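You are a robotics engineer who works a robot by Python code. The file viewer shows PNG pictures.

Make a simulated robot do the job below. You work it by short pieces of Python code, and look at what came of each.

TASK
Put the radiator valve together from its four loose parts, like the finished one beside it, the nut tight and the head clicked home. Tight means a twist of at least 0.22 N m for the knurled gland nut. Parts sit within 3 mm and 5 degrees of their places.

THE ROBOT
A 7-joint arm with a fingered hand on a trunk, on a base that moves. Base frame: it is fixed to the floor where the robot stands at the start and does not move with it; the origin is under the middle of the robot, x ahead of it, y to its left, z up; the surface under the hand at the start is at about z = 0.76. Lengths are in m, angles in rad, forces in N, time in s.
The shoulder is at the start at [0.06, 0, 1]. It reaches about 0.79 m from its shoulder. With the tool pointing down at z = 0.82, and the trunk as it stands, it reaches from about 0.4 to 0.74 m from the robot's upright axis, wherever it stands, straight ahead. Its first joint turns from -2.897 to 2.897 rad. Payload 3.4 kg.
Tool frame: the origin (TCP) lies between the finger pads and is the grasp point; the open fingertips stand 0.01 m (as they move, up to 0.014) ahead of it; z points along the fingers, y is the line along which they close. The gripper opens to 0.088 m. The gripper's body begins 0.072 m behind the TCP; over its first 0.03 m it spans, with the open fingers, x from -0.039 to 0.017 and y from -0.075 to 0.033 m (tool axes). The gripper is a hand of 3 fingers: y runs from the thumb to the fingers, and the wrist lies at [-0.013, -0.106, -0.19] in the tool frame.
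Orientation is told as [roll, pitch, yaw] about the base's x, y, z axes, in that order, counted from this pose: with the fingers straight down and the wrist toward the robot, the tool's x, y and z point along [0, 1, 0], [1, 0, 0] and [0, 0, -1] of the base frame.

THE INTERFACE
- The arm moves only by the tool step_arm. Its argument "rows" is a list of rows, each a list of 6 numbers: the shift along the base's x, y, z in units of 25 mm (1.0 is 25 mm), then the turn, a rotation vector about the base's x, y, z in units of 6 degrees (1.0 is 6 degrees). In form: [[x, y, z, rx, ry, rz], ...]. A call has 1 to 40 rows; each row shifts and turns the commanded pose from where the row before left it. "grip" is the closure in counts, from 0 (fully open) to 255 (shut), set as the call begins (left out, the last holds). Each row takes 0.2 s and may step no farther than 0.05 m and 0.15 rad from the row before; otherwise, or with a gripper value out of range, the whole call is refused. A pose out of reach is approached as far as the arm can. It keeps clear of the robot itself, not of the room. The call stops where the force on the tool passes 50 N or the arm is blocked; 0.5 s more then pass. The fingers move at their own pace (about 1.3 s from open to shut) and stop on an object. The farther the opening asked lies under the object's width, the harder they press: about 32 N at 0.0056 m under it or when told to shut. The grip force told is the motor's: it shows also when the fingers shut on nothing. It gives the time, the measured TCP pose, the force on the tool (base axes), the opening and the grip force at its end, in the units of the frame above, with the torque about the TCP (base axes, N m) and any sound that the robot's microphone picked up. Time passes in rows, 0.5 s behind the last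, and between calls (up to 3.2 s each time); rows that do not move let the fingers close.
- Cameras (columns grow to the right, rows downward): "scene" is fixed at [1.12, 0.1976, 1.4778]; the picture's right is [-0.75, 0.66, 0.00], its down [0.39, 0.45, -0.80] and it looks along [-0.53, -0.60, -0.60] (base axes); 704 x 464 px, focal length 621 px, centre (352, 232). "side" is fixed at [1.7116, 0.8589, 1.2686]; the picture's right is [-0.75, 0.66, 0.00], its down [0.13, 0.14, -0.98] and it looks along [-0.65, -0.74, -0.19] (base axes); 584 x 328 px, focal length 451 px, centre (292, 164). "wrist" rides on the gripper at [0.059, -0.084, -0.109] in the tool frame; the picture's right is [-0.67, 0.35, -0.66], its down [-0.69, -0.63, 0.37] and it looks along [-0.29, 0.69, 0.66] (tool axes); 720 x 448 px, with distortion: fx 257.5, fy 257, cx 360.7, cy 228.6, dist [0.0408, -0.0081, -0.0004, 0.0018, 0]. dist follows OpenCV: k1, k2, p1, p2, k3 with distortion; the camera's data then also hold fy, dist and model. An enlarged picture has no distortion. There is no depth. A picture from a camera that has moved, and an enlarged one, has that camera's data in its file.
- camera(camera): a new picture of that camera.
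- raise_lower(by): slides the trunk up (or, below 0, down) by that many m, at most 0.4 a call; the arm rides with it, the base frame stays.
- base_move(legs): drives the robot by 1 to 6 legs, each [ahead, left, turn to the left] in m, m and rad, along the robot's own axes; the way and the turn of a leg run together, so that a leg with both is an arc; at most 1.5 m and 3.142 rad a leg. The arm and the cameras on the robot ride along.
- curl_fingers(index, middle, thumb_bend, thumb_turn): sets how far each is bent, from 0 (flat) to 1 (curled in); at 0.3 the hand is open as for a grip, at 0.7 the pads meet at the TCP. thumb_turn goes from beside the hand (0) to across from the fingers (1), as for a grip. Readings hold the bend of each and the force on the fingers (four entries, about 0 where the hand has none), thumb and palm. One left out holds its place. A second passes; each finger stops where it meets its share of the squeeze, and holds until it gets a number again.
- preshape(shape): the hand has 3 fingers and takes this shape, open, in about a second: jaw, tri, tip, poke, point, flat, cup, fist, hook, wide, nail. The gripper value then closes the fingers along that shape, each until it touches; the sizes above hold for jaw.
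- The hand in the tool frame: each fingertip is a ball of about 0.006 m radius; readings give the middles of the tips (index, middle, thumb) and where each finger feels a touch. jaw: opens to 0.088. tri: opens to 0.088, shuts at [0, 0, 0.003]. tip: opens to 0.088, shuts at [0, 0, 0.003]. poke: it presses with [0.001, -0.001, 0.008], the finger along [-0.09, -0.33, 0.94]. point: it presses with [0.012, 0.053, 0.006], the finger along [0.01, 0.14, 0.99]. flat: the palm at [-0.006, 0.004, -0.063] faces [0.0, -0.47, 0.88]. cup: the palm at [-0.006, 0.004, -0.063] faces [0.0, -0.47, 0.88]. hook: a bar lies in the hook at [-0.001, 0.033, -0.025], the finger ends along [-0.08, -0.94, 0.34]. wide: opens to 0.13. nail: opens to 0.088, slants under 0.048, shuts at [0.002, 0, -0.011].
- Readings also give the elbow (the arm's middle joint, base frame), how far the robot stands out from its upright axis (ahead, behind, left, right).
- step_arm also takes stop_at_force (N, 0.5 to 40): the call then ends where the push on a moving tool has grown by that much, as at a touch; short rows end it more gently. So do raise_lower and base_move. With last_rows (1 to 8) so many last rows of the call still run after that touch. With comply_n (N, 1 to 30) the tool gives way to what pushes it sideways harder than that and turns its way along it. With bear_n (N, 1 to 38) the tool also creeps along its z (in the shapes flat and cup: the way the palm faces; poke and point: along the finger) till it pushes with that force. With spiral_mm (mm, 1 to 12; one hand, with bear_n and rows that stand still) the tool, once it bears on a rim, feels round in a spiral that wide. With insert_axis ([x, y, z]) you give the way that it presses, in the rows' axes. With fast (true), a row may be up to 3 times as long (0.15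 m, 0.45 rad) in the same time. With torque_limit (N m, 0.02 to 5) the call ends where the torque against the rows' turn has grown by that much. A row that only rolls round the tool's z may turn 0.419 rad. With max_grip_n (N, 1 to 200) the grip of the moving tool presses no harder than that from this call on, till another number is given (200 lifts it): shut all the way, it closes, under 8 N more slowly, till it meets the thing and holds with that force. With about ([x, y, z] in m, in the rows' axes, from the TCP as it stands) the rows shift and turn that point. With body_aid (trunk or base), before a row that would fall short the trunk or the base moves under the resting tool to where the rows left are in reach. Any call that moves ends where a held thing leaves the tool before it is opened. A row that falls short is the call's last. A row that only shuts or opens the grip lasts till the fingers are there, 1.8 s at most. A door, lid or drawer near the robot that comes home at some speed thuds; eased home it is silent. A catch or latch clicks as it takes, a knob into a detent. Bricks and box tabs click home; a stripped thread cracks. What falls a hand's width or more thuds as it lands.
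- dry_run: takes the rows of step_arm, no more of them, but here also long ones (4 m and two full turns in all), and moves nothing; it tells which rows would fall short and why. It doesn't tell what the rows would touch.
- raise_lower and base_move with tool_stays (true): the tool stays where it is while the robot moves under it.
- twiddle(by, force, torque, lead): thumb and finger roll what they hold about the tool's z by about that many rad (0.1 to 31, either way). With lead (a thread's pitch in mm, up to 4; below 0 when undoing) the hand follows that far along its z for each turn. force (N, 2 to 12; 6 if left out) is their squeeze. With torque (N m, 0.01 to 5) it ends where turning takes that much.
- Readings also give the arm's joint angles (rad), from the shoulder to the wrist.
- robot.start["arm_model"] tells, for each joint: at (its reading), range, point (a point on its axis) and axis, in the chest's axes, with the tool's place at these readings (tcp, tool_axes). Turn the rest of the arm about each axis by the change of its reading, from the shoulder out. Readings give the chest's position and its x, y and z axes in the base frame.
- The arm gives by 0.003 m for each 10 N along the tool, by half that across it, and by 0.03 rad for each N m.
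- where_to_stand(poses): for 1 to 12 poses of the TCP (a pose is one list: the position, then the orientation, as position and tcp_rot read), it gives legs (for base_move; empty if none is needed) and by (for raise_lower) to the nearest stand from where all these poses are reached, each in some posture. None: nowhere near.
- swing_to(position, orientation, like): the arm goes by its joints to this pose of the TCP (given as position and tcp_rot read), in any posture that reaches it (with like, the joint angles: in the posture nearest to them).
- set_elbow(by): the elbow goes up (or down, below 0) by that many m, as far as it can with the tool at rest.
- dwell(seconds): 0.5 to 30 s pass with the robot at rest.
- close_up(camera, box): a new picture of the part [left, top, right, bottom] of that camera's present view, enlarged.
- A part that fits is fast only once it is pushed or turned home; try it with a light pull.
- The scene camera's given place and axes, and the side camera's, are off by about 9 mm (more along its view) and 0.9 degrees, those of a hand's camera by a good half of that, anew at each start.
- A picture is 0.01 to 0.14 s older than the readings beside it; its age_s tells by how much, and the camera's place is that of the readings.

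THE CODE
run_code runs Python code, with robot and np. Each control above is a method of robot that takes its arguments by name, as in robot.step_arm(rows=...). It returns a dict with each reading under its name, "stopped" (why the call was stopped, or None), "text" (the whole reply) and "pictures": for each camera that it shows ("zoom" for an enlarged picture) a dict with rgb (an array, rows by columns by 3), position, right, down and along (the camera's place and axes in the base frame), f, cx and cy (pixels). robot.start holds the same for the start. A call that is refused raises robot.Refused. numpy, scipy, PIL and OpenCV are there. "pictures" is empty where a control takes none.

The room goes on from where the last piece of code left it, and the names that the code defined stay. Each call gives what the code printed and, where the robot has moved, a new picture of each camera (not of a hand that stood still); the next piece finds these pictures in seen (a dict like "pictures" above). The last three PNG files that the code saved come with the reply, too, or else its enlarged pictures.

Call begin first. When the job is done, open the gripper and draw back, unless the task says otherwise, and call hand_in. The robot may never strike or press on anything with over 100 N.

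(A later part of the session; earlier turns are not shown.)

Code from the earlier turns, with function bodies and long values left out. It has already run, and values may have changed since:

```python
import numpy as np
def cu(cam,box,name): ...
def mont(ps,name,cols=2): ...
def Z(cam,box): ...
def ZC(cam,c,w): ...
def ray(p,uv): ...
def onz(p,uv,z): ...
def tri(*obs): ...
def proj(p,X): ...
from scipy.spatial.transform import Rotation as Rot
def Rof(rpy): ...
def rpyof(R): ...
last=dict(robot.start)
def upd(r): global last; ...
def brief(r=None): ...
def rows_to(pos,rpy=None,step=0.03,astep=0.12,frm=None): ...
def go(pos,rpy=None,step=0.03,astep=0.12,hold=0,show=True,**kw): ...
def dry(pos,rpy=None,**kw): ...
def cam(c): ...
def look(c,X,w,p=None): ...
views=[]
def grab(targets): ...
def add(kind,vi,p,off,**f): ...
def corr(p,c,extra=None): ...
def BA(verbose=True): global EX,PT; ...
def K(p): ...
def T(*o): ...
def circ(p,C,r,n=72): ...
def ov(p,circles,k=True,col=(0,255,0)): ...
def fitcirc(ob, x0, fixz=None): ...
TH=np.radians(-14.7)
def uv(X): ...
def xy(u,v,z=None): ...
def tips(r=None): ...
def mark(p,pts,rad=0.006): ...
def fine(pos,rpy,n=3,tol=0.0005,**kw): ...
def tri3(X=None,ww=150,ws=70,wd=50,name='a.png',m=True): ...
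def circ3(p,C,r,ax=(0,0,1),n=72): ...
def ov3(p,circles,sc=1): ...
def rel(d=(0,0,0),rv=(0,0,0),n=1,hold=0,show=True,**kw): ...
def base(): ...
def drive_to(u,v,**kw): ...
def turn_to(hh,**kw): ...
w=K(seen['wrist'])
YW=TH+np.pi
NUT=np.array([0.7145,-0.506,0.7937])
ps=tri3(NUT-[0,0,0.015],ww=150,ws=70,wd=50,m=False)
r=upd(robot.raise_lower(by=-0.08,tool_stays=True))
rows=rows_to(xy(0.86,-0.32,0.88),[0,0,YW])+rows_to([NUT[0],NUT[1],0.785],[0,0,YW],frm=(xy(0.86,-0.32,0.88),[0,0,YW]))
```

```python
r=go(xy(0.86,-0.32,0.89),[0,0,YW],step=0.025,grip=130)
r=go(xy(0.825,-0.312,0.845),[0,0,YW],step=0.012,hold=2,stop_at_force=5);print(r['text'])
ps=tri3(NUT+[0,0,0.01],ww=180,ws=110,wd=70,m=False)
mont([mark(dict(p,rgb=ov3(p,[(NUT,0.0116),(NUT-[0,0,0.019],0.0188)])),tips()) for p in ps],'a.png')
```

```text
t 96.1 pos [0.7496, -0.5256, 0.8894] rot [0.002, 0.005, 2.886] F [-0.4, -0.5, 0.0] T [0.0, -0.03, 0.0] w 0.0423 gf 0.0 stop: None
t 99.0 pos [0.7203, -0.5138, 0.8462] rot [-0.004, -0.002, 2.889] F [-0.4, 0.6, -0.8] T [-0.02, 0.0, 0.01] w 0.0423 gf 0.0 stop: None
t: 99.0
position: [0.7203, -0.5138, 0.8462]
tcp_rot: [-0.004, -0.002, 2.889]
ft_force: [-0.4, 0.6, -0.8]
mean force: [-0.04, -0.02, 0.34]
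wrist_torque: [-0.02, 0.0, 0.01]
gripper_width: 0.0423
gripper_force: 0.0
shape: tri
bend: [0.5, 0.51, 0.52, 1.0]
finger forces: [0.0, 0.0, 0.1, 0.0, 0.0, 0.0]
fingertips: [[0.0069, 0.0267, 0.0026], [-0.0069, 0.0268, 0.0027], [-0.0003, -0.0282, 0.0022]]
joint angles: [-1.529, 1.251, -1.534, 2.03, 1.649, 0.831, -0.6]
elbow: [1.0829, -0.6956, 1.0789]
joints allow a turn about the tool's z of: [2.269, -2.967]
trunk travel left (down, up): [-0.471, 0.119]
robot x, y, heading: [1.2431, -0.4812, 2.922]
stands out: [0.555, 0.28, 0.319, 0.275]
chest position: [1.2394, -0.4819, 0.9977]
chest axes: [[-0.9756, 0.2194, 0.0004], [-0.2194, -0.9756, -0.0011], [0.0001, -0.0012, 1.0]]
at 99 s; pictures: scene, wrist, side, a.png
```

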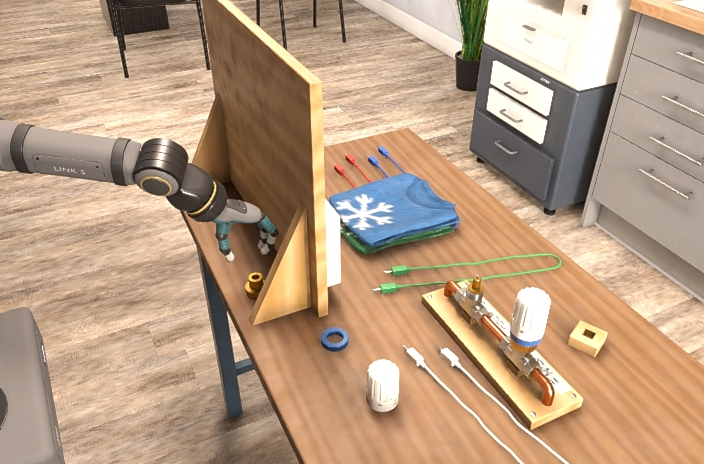

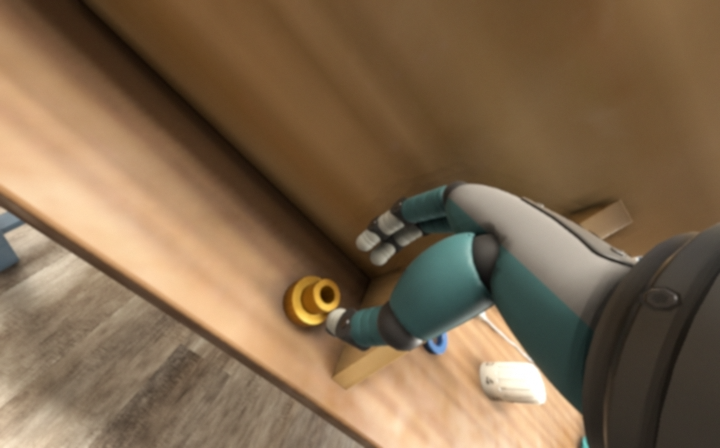

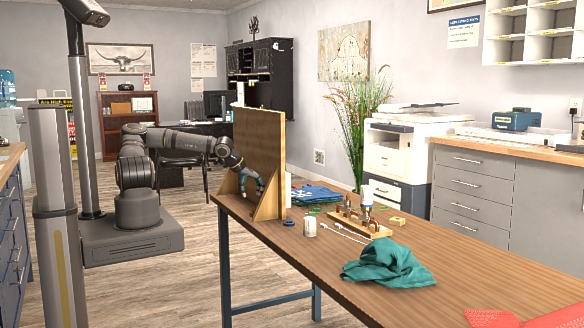

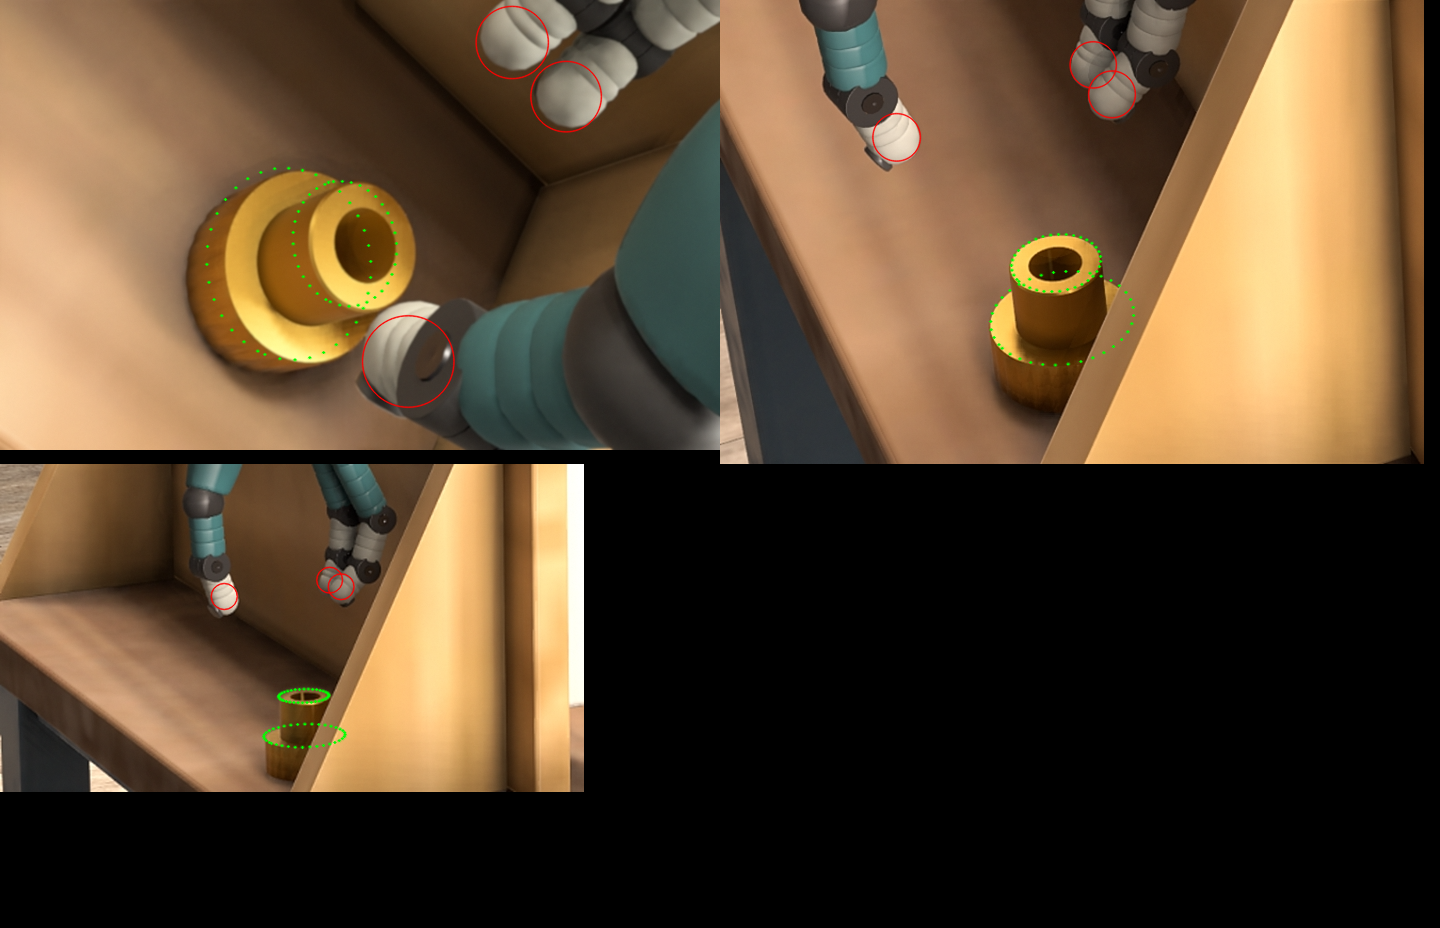

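```python
r=go([NUT[0]+0.0005,NUT[1],0.82],[0,0,YW],step=0.008,stop_at_force=4)
r=go([NUT[0]+0.0005,NUT[1],0.793],[0,0,YW],step=0.006,hold=2,stop_at_force=4)
ps=tri3(NUT-[0,0,0.005],ww=180,ws=80,wd=50,m=False)
mont([mark(dict(p,rgb=ov3(p,[(NUT,0.0116),(NUT-[0,0,0.019],0.0188)])),tips()) for p in ps],'a.png')
print(last['fingertips'])
```

```text
t 100.7 pos [0.7139, -0.5029, 0.8193] rot [-0.004, -0.002, 2.889] F [0.7, -0.2, -0.5] T [-0.01, 0.01, 0.0] w 0.0423 gf 0.0 stop: None
t 102.3 pos [0.716, -0.5064, 0.7927] rot [0.007, 0.001, 2.877] F [-0.2, 0.8, -0.5] T [0.02, 0.0, -0.02] w 0.0423 gf 0.0 stop: None
[[0.0069, 0.0267, 0.0026], [-0.0069, 0.0268, 0.0027], [-0.0003, -0.0282, 0.0022]]
at 102 s; pictures: scene, wrist, side, a.png
```

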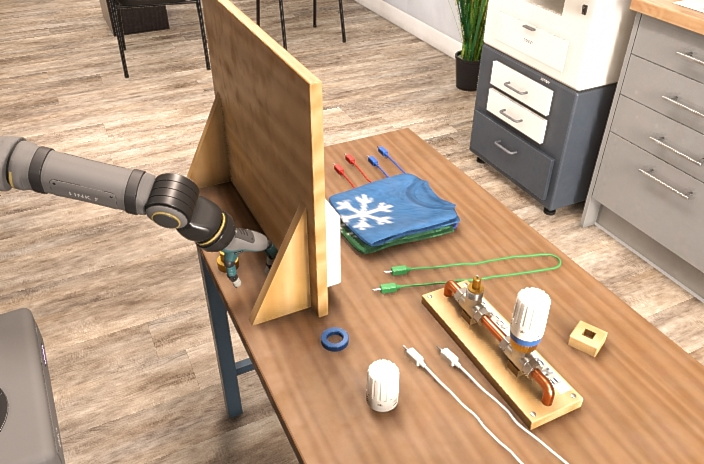

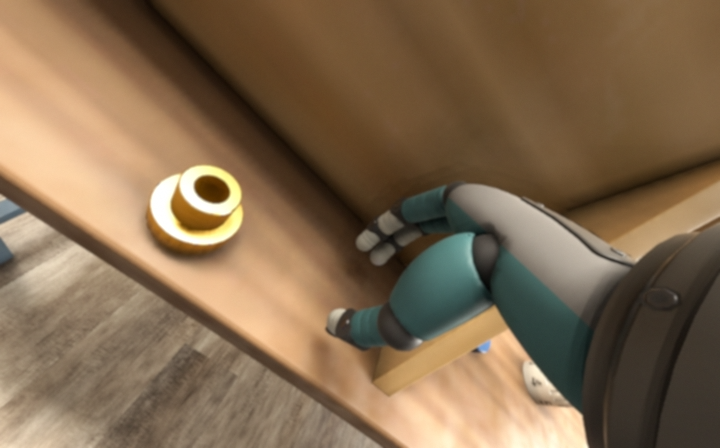

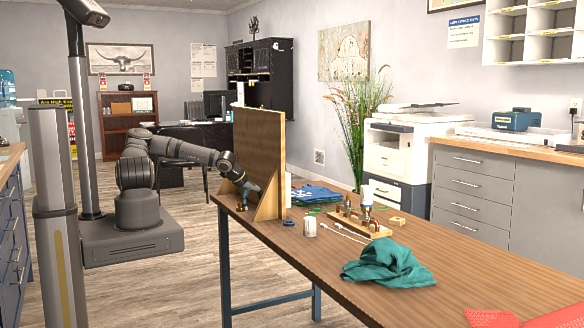

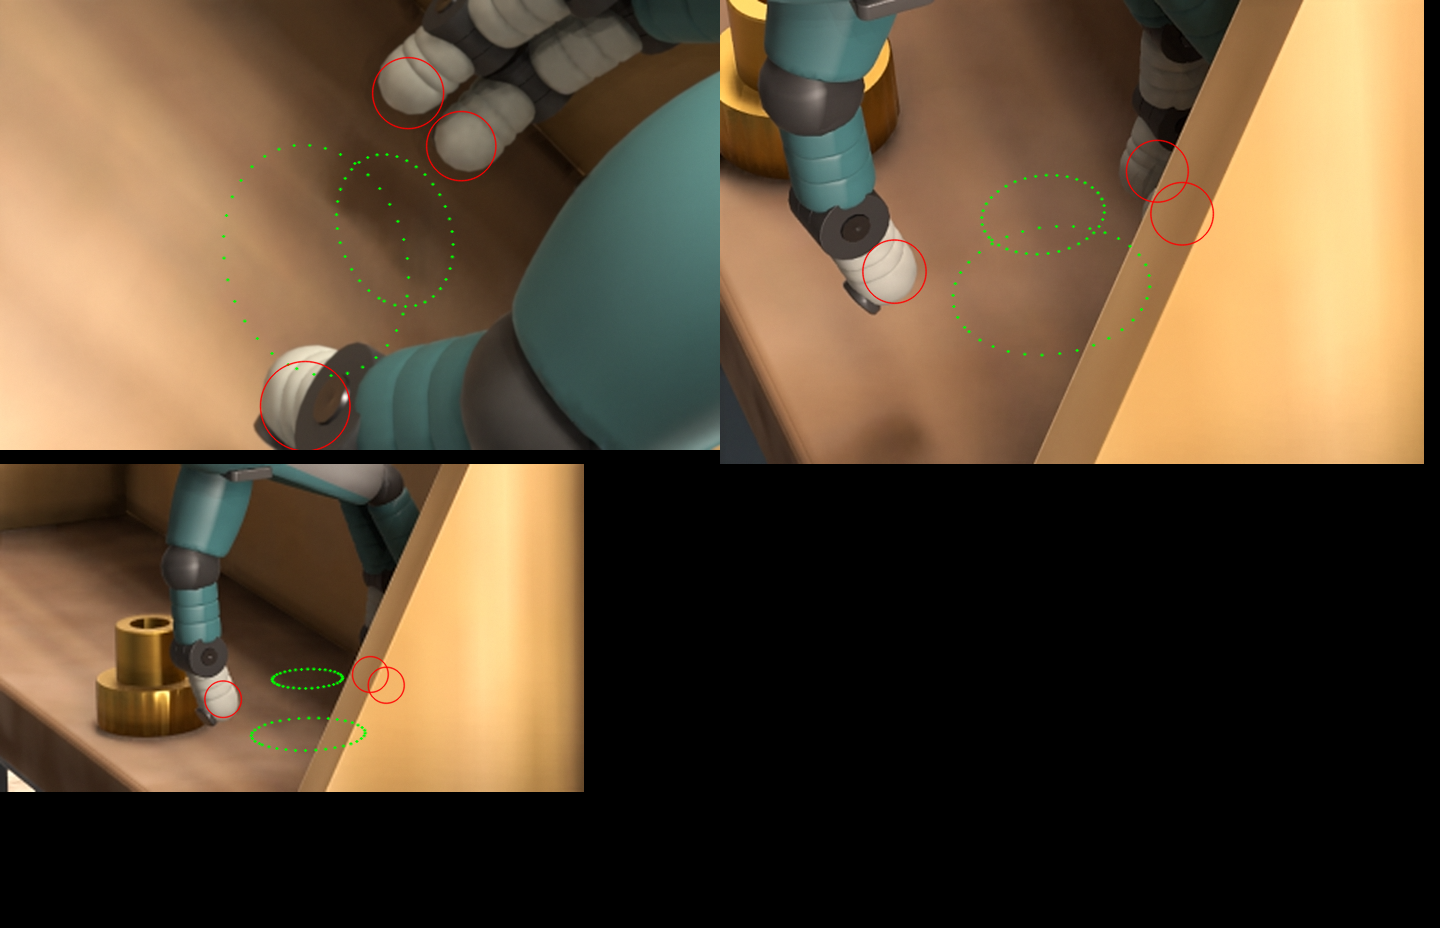

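```python
print(last['text'])
w1=cam('wrist')
r=upd(robot.dwell(seconds=2));print(r['text'])
w2=cam('wrist')
N2=onz(K(w2),(210,188),0.7937);print(N2,uv(N2))
r=rel([0,0,0.05],n=5,hold=1)
ps=tri3(N2-[0,0,0.012],ww=150,ws=80,wd=50,m=False)
mont([w1,w2],'b.png')
```

```text
t: 102.3
position: [0.716, -0.5064, 0.7927]
tcp_rot: [0.007, 0.001, 2.877]
ft_force: [-0.2, 0.8, -0.5]
mean force: [-0.19, 0.19, -0.54]
wrist_torque: [0.02, 0.0, -0.02]
gripper_width: 0.0423
gripper_force: 0.0
shape: tri
bend: [0.5, 0.51, 0.52, 1.0]
finger forces: [0.1, 0.0, 0.1, 0.1, 0.1, 0.0]
fingertips: [[0.0069, 0.0267, 0.0026], [-0.0069, 0.0268, 0.0027], [-0.0003, -0.0282, 0.0022]]
joint angles: [-1.466, 1.302, -1.396, 2.026, 1.815, 0.757, -0.693]
elbow: [1.0671, -0.6951, 1.0613]
joints allow a turn about the tool's z of: [2.793, -3.142]
trunk travel left (down, up): [-0.471, 0.119]
robot x, y, heading: [1.2431, -0.4812, 2.922]
stands out: [0.56, 0.28, 0.321, 0.275]
chest position: [1.24, -0.4815, 0.9961]
chest axes: [[-0.9756, 0.2194, 0.0004], [-0.2194, -0.9756, -0.0011], [0.0001, -0.0012, 1.0]]
t: 104.3
position: [0.716, -0.5065, 0.7929]
tcp_rot: [0.007, 0.001, 2.877]
ft_force: [-0.1, -0.2, 0.4]
mean force: [-0.04, 0.0, 0.14]
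wrist_torque: [0.0, 0.0, -0.02]
gripper_width: 0.0423
gripper_force: 0.1
shape: tri
bend: [0.5, 0.51, 0.52, 1.0]
finger forces: [0.1, 0.1, 0.1, 0.0, 0.0, 0.0]
fingertips: [[0.0069, 0.0267, 0.0026], [-0.0069, 0.0268, 0.0027], [-0.0003, -0.0282, 0.0022]]
joint angles: [-1.466, 1.302, -1.398, 2.026, 1.815, 0.757, -0.691]
elbow: [1.0671, -0.6951, 1.0613]
trunk travel left (down, up): [-0.471, 0.119]
robot x, y, heading: [1.2431, -0.4812, 2.922]
stands out: [0.56, 0.28, 0.321, 0.275]
chest position: [1.24, -0.4815, 0.9961]
chest axes: [[-0.9756, 0.2194, 0.0004], [-0.2194, -0.9756, -0.0011], [0.0001, -0.0012, 1.0]]
[ 0.7098 -0.5989  0.7937] [ 0.8385 -0.3992  0.7937]
t 105.8 pos [0.7152, -0.5083, 0.8407] rot [0.007, 0.001, 2.877] F [-0.8, -0.6, -0.4] T [-0.01, -0.01, -0.01] w 0.0423 gf 0.1 stop: None
at 106 s; pictures: scene, wrist, side, a.png, b.png
```

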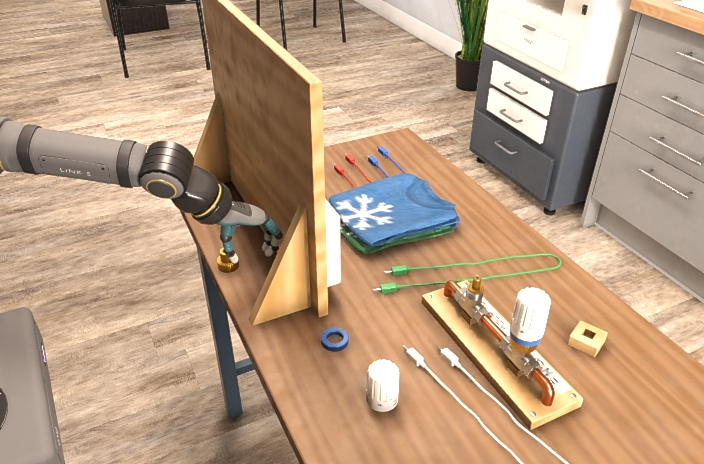

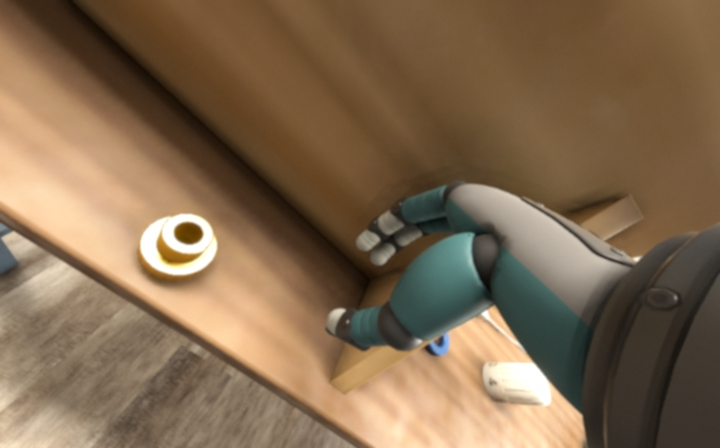

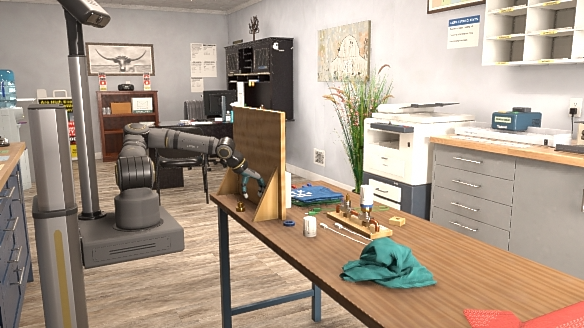

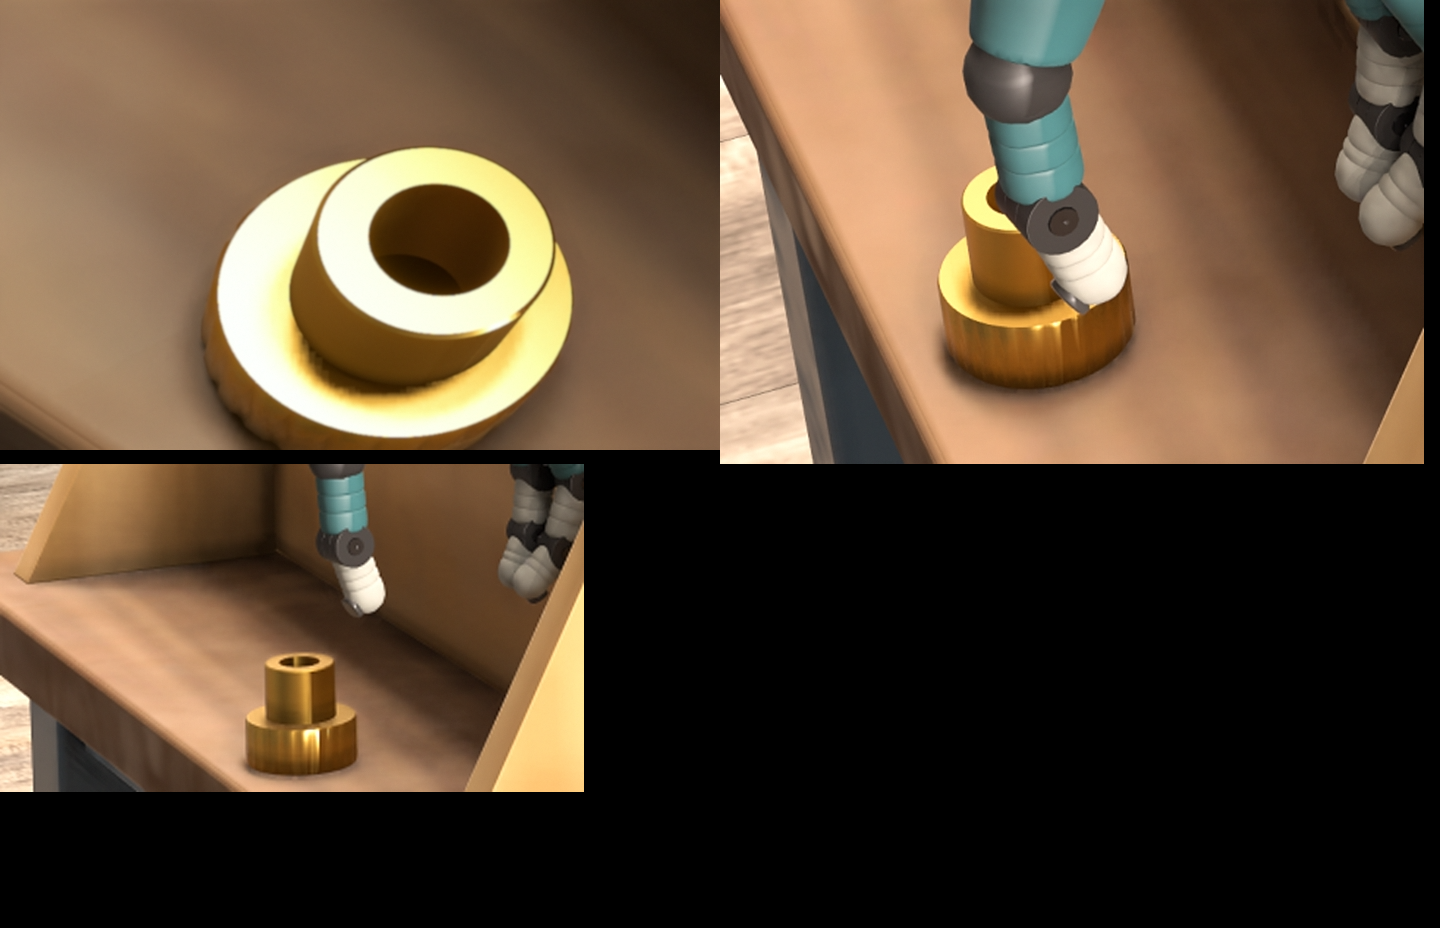

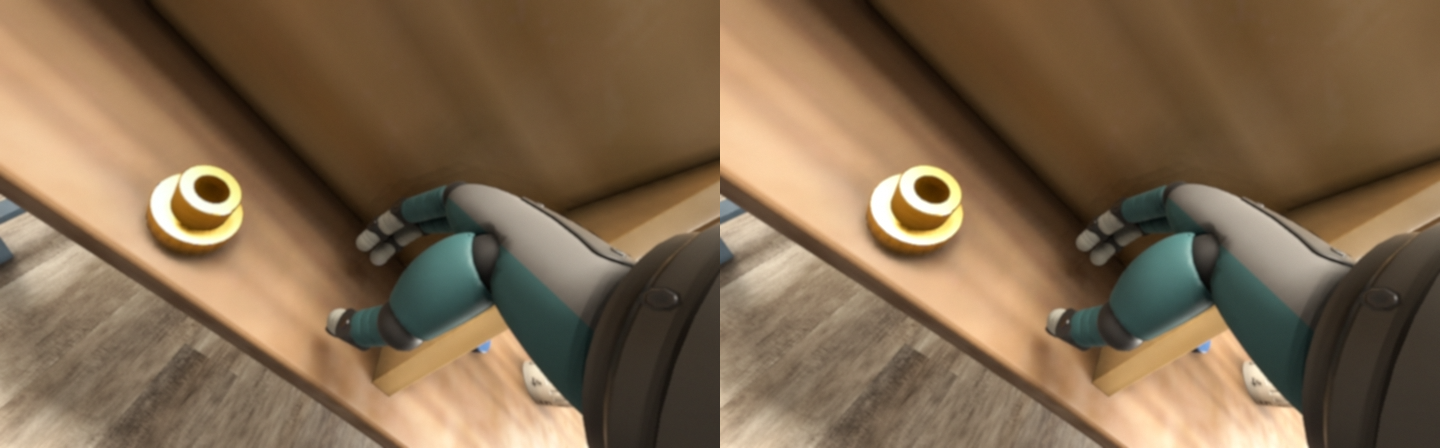

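```python
print('wrist only',onz(K(ps[0]),(438,240),0.7937),'2 wrist views',T((ps[0],(438,240)),(w2,(210,188))))
print('side+wrist',T((ps[0],(438,240)),(ps[2],(300,661-464))))
print('scene shoulder',onz(K(ps[1]),(1036-720,272),0.7747), 'scene+side',T((ps[1],(1036-720,272)),(ps[2],(301,714-464))))
N2=np.array([0.7098,-0.598,0.7937])
r=go([N2[0],N2[1],0.835],[0,0,YW],step=0.015,hold=2,stop_at_force=4)
ps=tri3(N2+[0,0,0.008],ww=180,ws=100,wd=60,m=False)
mont([mark(dict(p,rgb=ov3(p,[(N2,0.0116),(N2-[0,0,0.019],0.0188)])),tips()) for p in ps],'a.png')
```

```text
wrist only [ 0.713  -0.5978  0.7937] 2 wrist views (array([ 0.7198, -0.5977,  0.8096]), [0.0003, 0.0003])
side+wrist (array([ 0.7132, -0.5979,  0.7939]), [0.0002, 0.0002])
scene shoulder [ 0.7142 -0.5974  0.7747] scene+side (array([ 0.7146, -0.5964,  0.7755]), [0.0, 0.0])
t 109.9 pos [0.7093, -0.5979, 0.8355] rot [0.0, 0.006, 2.884] F [-0.5, 0.3, 1.7] T [0.03, -0.01, -0.02] w 0.0423 gf 0.0 stop: None
at 110 s; pictures: scene, wrist, side, a.png
```

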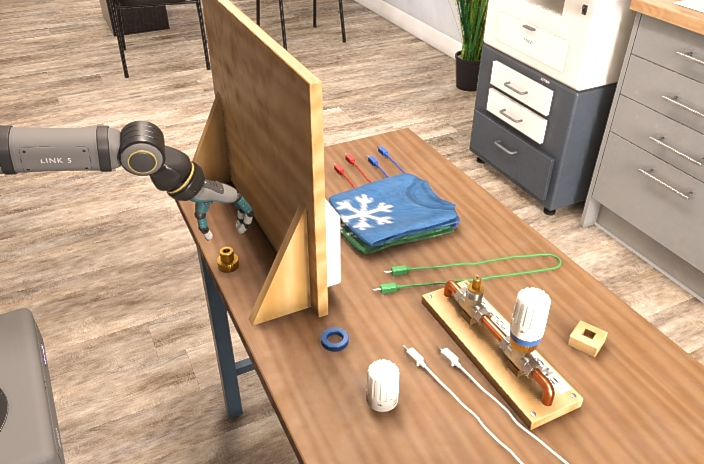

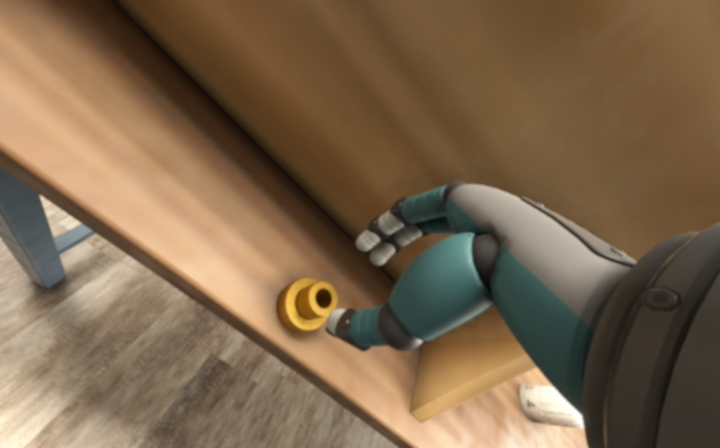

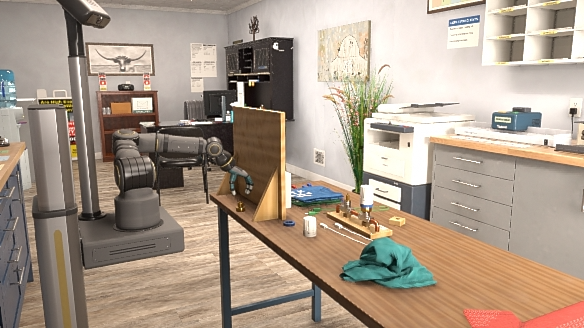

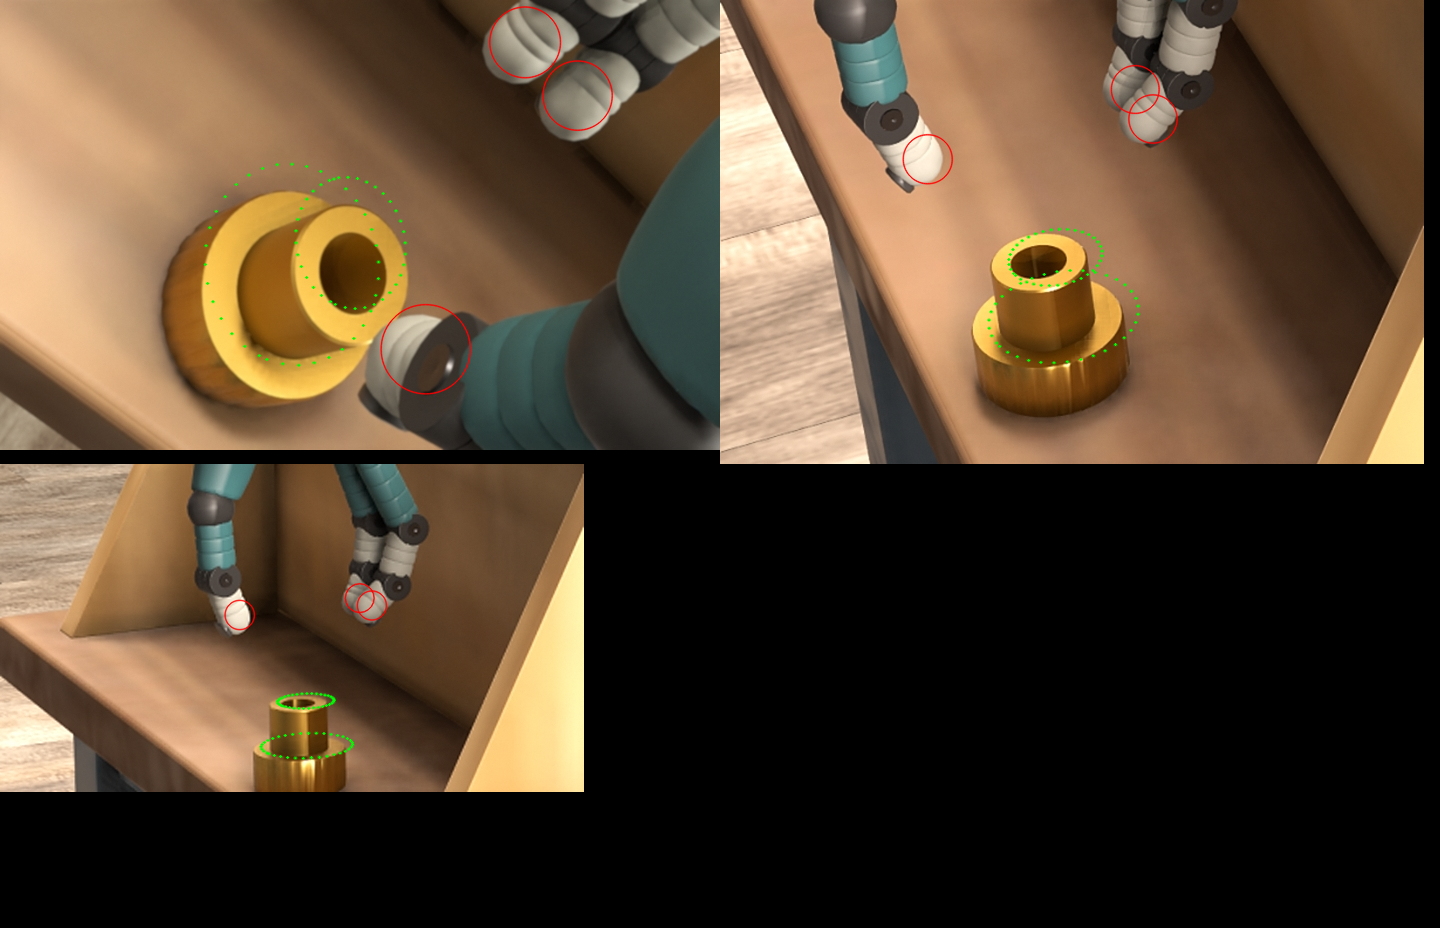

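```python
def ext(p,pos,rpy):
    R=Rof(rpy);M=np.array([p['right'],p['down'],p['along']]).T
    return R.T@(p['position']-pos),Rot.from_matrix(R.T@M).as_rotvec()
E=[ext(v['z'][0],v['pos'],v['rpy']) for v in views]+[ext(ps[0],np.array(last['position']),last['tcp_rot'])]
for e in E: print(e)
print(last['position'],last['tcp_rot'])
r=upd(robot.dwell(seconds=0.5));print(r['position'],r['tcp_rot'],r['fingertips'])
q=cam('wrist');print(ext(q,np.array(last['position']),last['tcp_rot']))
print('nut',T((ps[0],(353,274)),(ps[1],(1039-720,262)),(ps[2],(298,703-464))), onz(K(ps[0]),(353,274),0.7937),onz(K(ps[1]),(1039-720,262),0.7937))
```

```text
(array([ 0.058 , -0.0841, -0.1079]), array([-0.7237,  0.8176,  2.2821]))
(array([ 0.058 , -0.0823, -0.1096]), array([-0.7251,  0.8189,  2.2822]))
(array([ 0.0575, -0.0838, -0.1105]), array([-0.7278,  0.815 ,  2.2814]))
(array([ 0.0576, -0.0851, -0.1094]), array([-0.7283,  0.8174,  2.2835]))
(array([ 0.0582, -0.0847, -0.1116]), array([-0.725 ,  0.8189,  2.2828]))
(array([ 0.0591, -0.0838, -0.1099]), array([-0.7225,  0.8199,  2.2844]))
(array([ 0.0592, -0.0864, -0.1082]), array([-0.7269,  0.8171,  2.282 ]))
[0.7093, -0.5979, 0.8355] [0.0, 0.006, 2.884]
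[0.7093, -0.5978, 0.8356] [0.0, 0.006, 2.884] [[0.0069, 0.0267, 0.0026], [-0.0069, 0.0268, 0.0027], [-0.0003, -0.0282, 0.0022]]
(array([ 0.0591, -0.0862, -0.1081]), array([-0.7268,  0.8173,  2.2821]))
nut (array([ 0.7151, -0.5967,  0.7946]), [0.0005, 0.0008, 0.0007]) [ 0.7152 -0.5962  0.7937] [ 0.714  -0.599   0.7937]
at 110 s; pictures: scene, wrist, side
```

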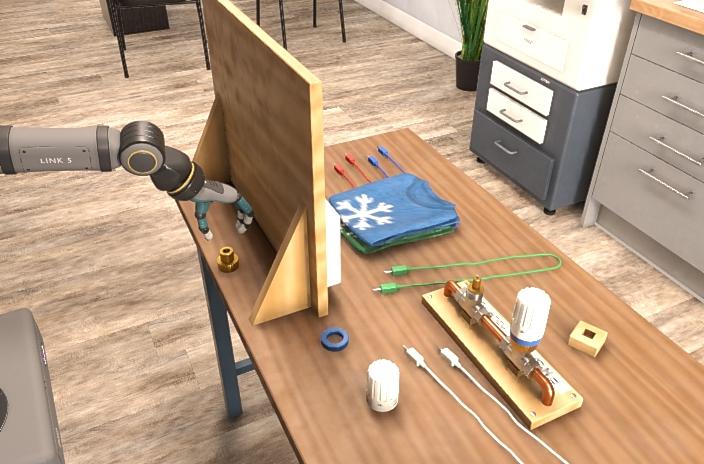

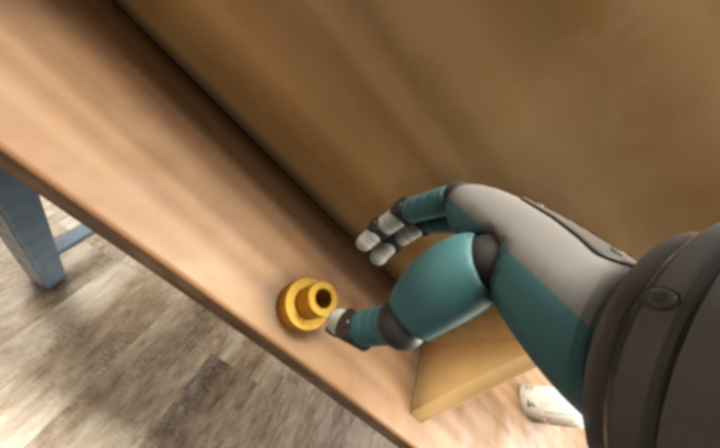

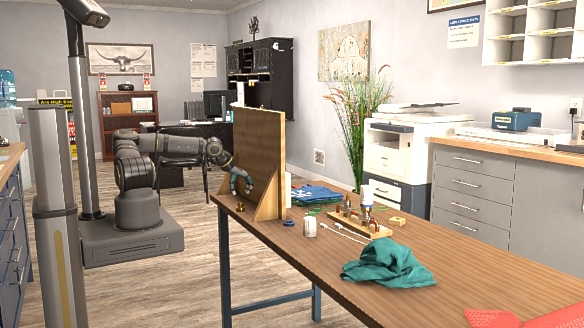

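```python
EXT_T=np.array([0.0586,-0.0842,-0.1093]);EXT_R=Rot.from_rotvec(np.mean([e[1] for e in E],axis=0)).as_matrix()
def pose(p=None):
    p=p or cam('wrist')
    M=np.array([p['right'],p['down'],p['along']]).T;U,_,Vt=np.linalg.svd(M);M=U@Vt
    R=M@EXT_R.T
    return p['position']-R@EXT_T,R
def tips(r=None,p=None):
    r=r or last; P,R=pose(p)
    return P+np.array(r['fingertips'])@R.T
def go2(pos,rpy=None,step=0.02,astep=0.1,hold=2,show=True,**kw):
    P,R=pose()
    rows=rows_to(pos,rpy,step,astep,frm=(P,rpyof(R)))+[[0]*6]*hold
    while rows:
        r=upd(robot.step_arm(rows=rows[:40],**kw)); rows=rows[40:]
        if r['stopped']: break
    if show:
        P,R=pose();print('est',P,rpyof(R),'err mm',np.round((P-pos)*1000,1),'F',r.get('mean force',r['ft_force']),'stop',r['stopped'])
    return r
N2=np.array([0.7148,-0.5972,0.7937])
r=go2([N2[0]+0.0005,N2[1],0.812],[0,0,YW],step=0.008,stop_at_force=4)
chk=look('wrist',N2,180)
r=go2([N2[0]+0.0005,N2[1],0.7895],[0,0,YW],step=0.006,stop_at_force=4)
ps=tri3(N2-[0,0,0.005],ww=180,ws=80,wd=50,m=False)
mont([mark(dict(p,rgb=ov3(p,[(N2,0.0116),(N2-[0,0,0.019],0.0188)])),tips()) for p in ps]+[chk],'a.png')
```

```text
est [ 0.7151 -0.5977  0.8132] [-0.0011 -0.0067  2.8856] err mm [-0.2 -0.5  1.2] F [-0.11, 0.25, 0.0] stop None
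est [ 0.7133 -0.5966  0.7905] [0.0037 0.0007 2.8836] err mm [-2.   0.6  1. ] F [-0.38, 0.16, -0.1] stop None
at 114 s; pictures: scene, wrist, side, a.png
```

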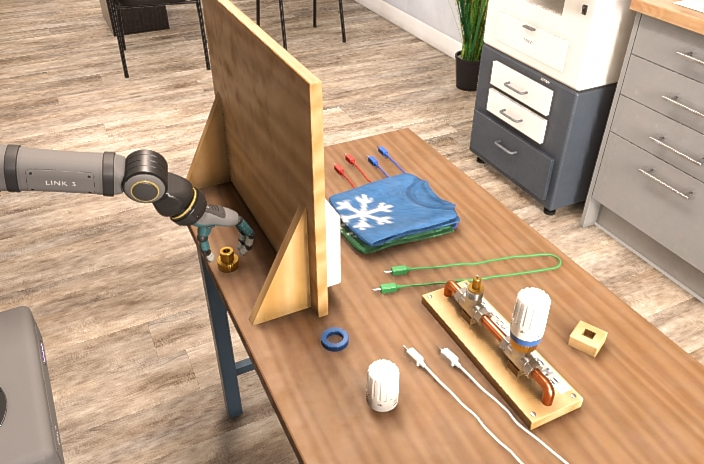

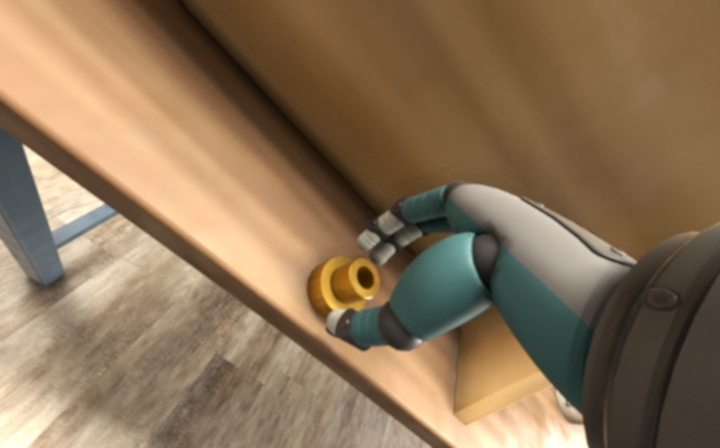

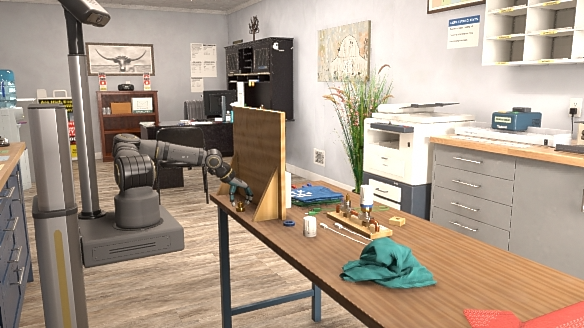

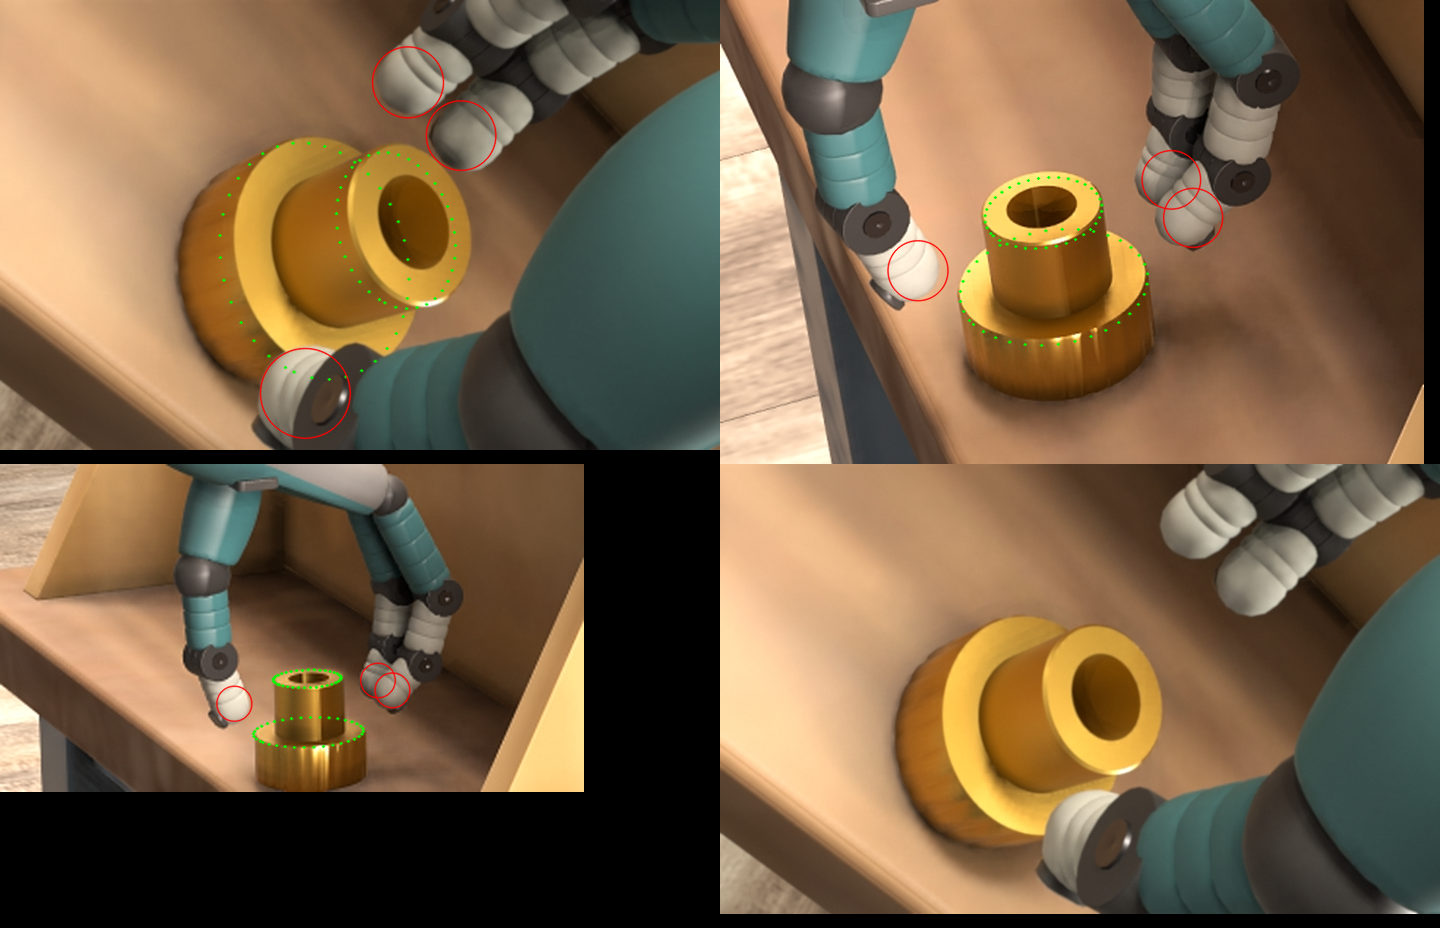

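```python
Nn,e=T((ps[0],(414,222)),(ps[1],(1042-720,207)),(ps[2],(308,677-464)));print(Nn,e)
r=go2([Nn[0]+0.0005,Nn[1],0.7893],[0,0,YW],step=0.006,stop_at_force=4)
r=upd(robot.step_arm(rows=[[0]*6]*4,grip=255,max_grip_n=7));print(r['text'])
ps=tri3(N2-[0,0,0.005],ww=180,ws=80,wd=50,m=False)
```

```text
[ 0.7146 -0.5966  0.7953] [0.001, 0.0006, 0.0009]
est [ 0.7158 -0.5953  0.7895] [-0.0051  0.0018  2.8849] err mm [0.6 1.3 0.2] F [0.41, -0.05, 0.34] stop None
t: 116.8
position: [0.7156, -0.597, 0.7906]
tcp_rot: [-0.006, 0.001, 2.886]
ft_force: [-0.5, -1.0, -0.7]
mean force: [-0.26, 0.03, 0.21]
wrist_torque: [0.01, -0.02, 0.02]
gripper_width: 0.018
gripper_force: 4.4
shape: tri
bend: [0.63, 0.62, 0.61, 1.0]
finger forces: [2.5, 2.6, 0.1, 0.0, 4.1, 0.0]
fingertips: [[0.0073, 0.0139, 0.0031], [-0.0066, 0.0133, 0.003], [0.0006, -0.0171, 0.0032]]
touch: [[0.0048, 0.0094, 0.003], [-0.0052, 0.0111, 0.003], [-0.0015, -0.0113, 0.0035]]
joint angles: [-1.641, 1.389, -1.407, 1.913, 1.632, 0.733, -0.305]
elbow: [1.1087, -0.7163, 1.0424]
joints allow a turn about the tool's z of: [2.094, -2.967]
trunk travel left (down, up): [-0.471, 0.119]
robot x, y, heading: [1.2431, -0.4812, 2.922]
stands out: [0.531, 0.28, 0.322, 0.275]
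chest position: [1.2388, -0.482, 1.0002]
chest axes: [[-0.9756, 0.2194, 0.0004], [-0.2194, -0.9756, -0.0013], [0.0001, -0.0013, 1.0]]
at 117 s; pictures: scene, wrist, side, a.png
```

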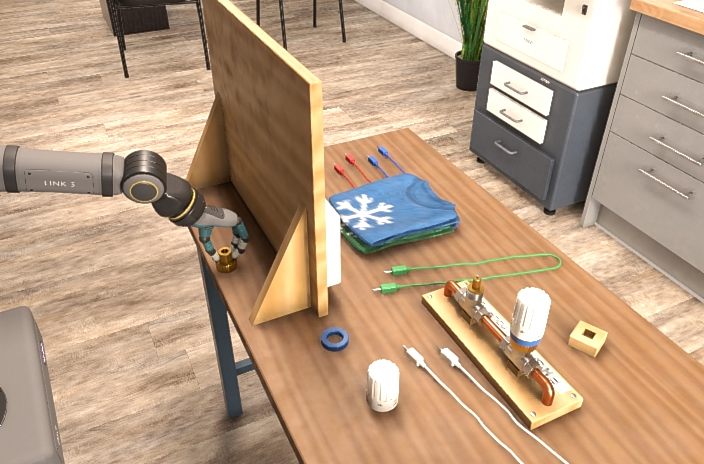

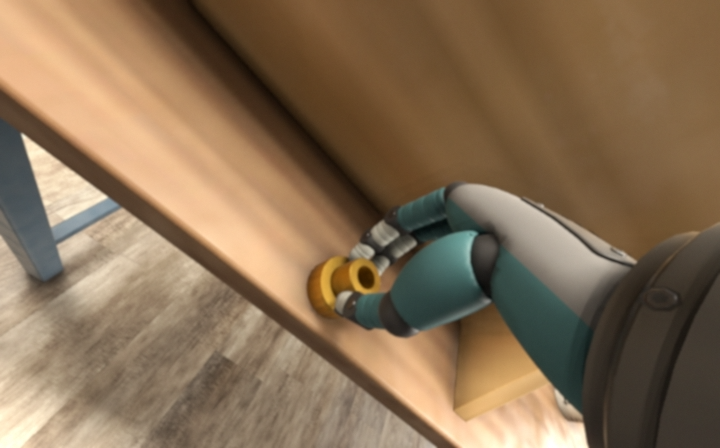

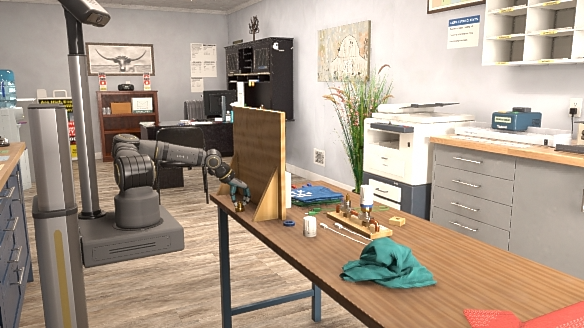

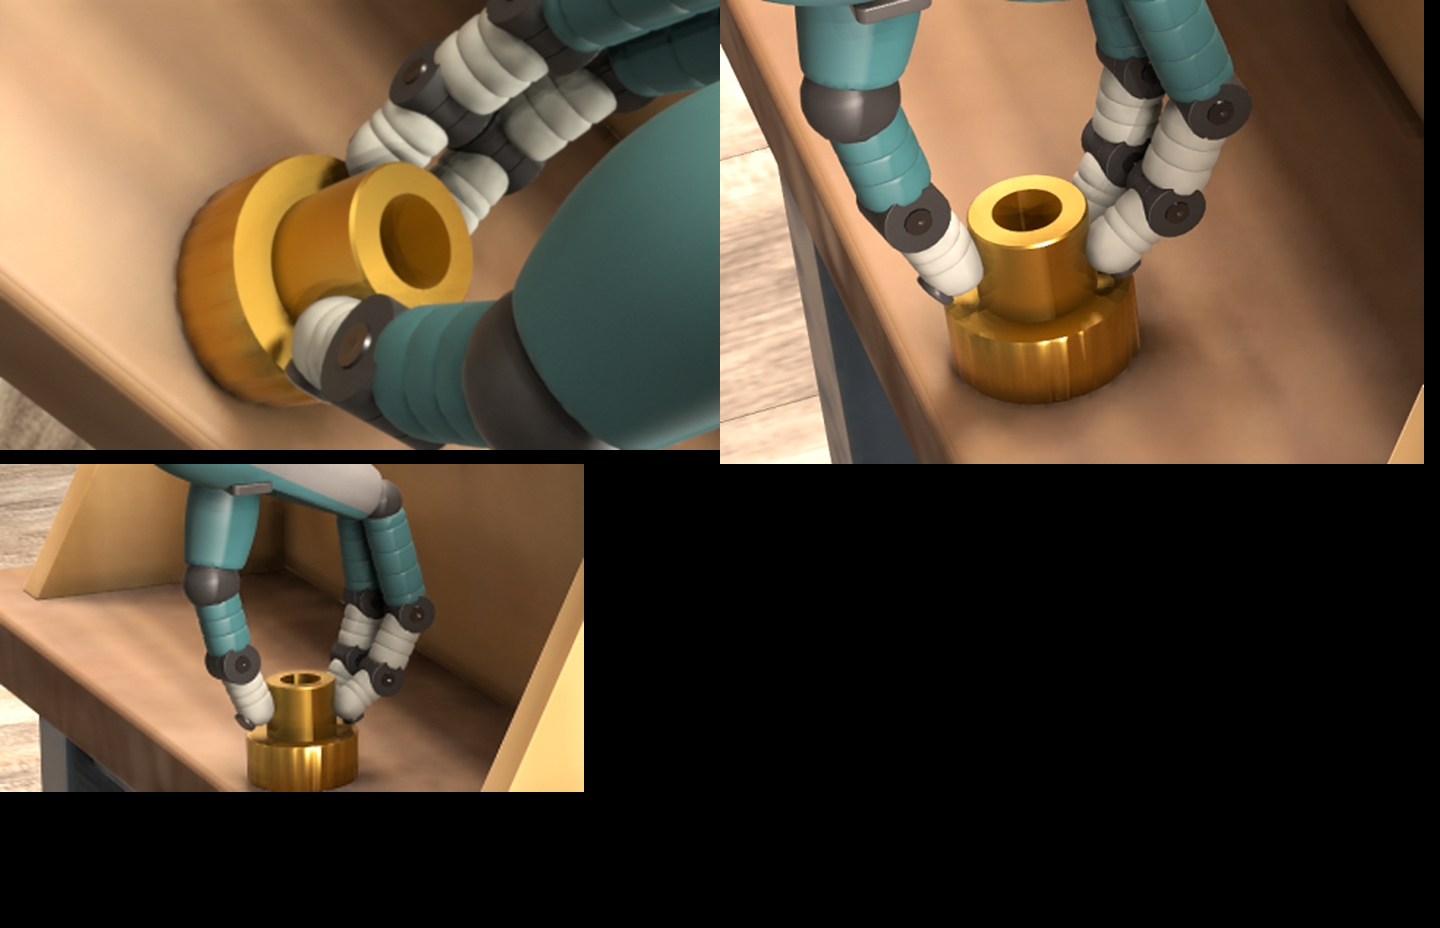

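```python
r=rel(n=3,grip=255,max_grip_n=15)
r=rel([0,0,0.02],n=5,hold=2);print(r['mean force'],r['finger forces'])
r=go2(xy(0.848,-0.39,0.95),[0,0,YW],step=0.02)
print(r['finger forces'],r['gripper_width'])
dry(xy(0.85,-0.2,0.95),[0,0,YW])
ps=tri3(pose()[0]-[0,0,0.01],ww=180,ws=110,wd=60,m=False)
```

```text
t 117.7 pos [0.7157, -0.5969, 0.7905] rot [-0.006, 0.001, 2.886] F [-0.5, 0.5, -0.4] T [-0.02, 0.01, 0.0] w 0.0167 gf 10.6 stop: None
t 119.2 pos [0.7157, -0.5942, 0.8089] rot [-0.006, 0.001, 2.886] F [0.2, 0.8, -1.1] T [0.03, -0.01, 0.02] w 0.0158 gf 14.4 stop: None
[0.03, 0.45, -1.01] [7.1, 7.4, 0.1, 0.0, 13.6, 0.0]
est [ 0.7204 -0.594   0.9497] [ 0.0018 -0.0045  2.8843] err mm [-0.9 -1.5 -0.3] F [0.19, -0.04, -0.81] stop None
[7.1, 7.4, 0.0, 0.0, 13.6, 0.0] 0.0157
every row is in reach
fingertips at the last pose, as now bent (base frame): [[0.758, -0.413, 0.946], [0.761, -0.399, 0.946], [0.787, -0.413, 0.947]]
at 121 s; pictures: scene, wrist, side, a.png
```

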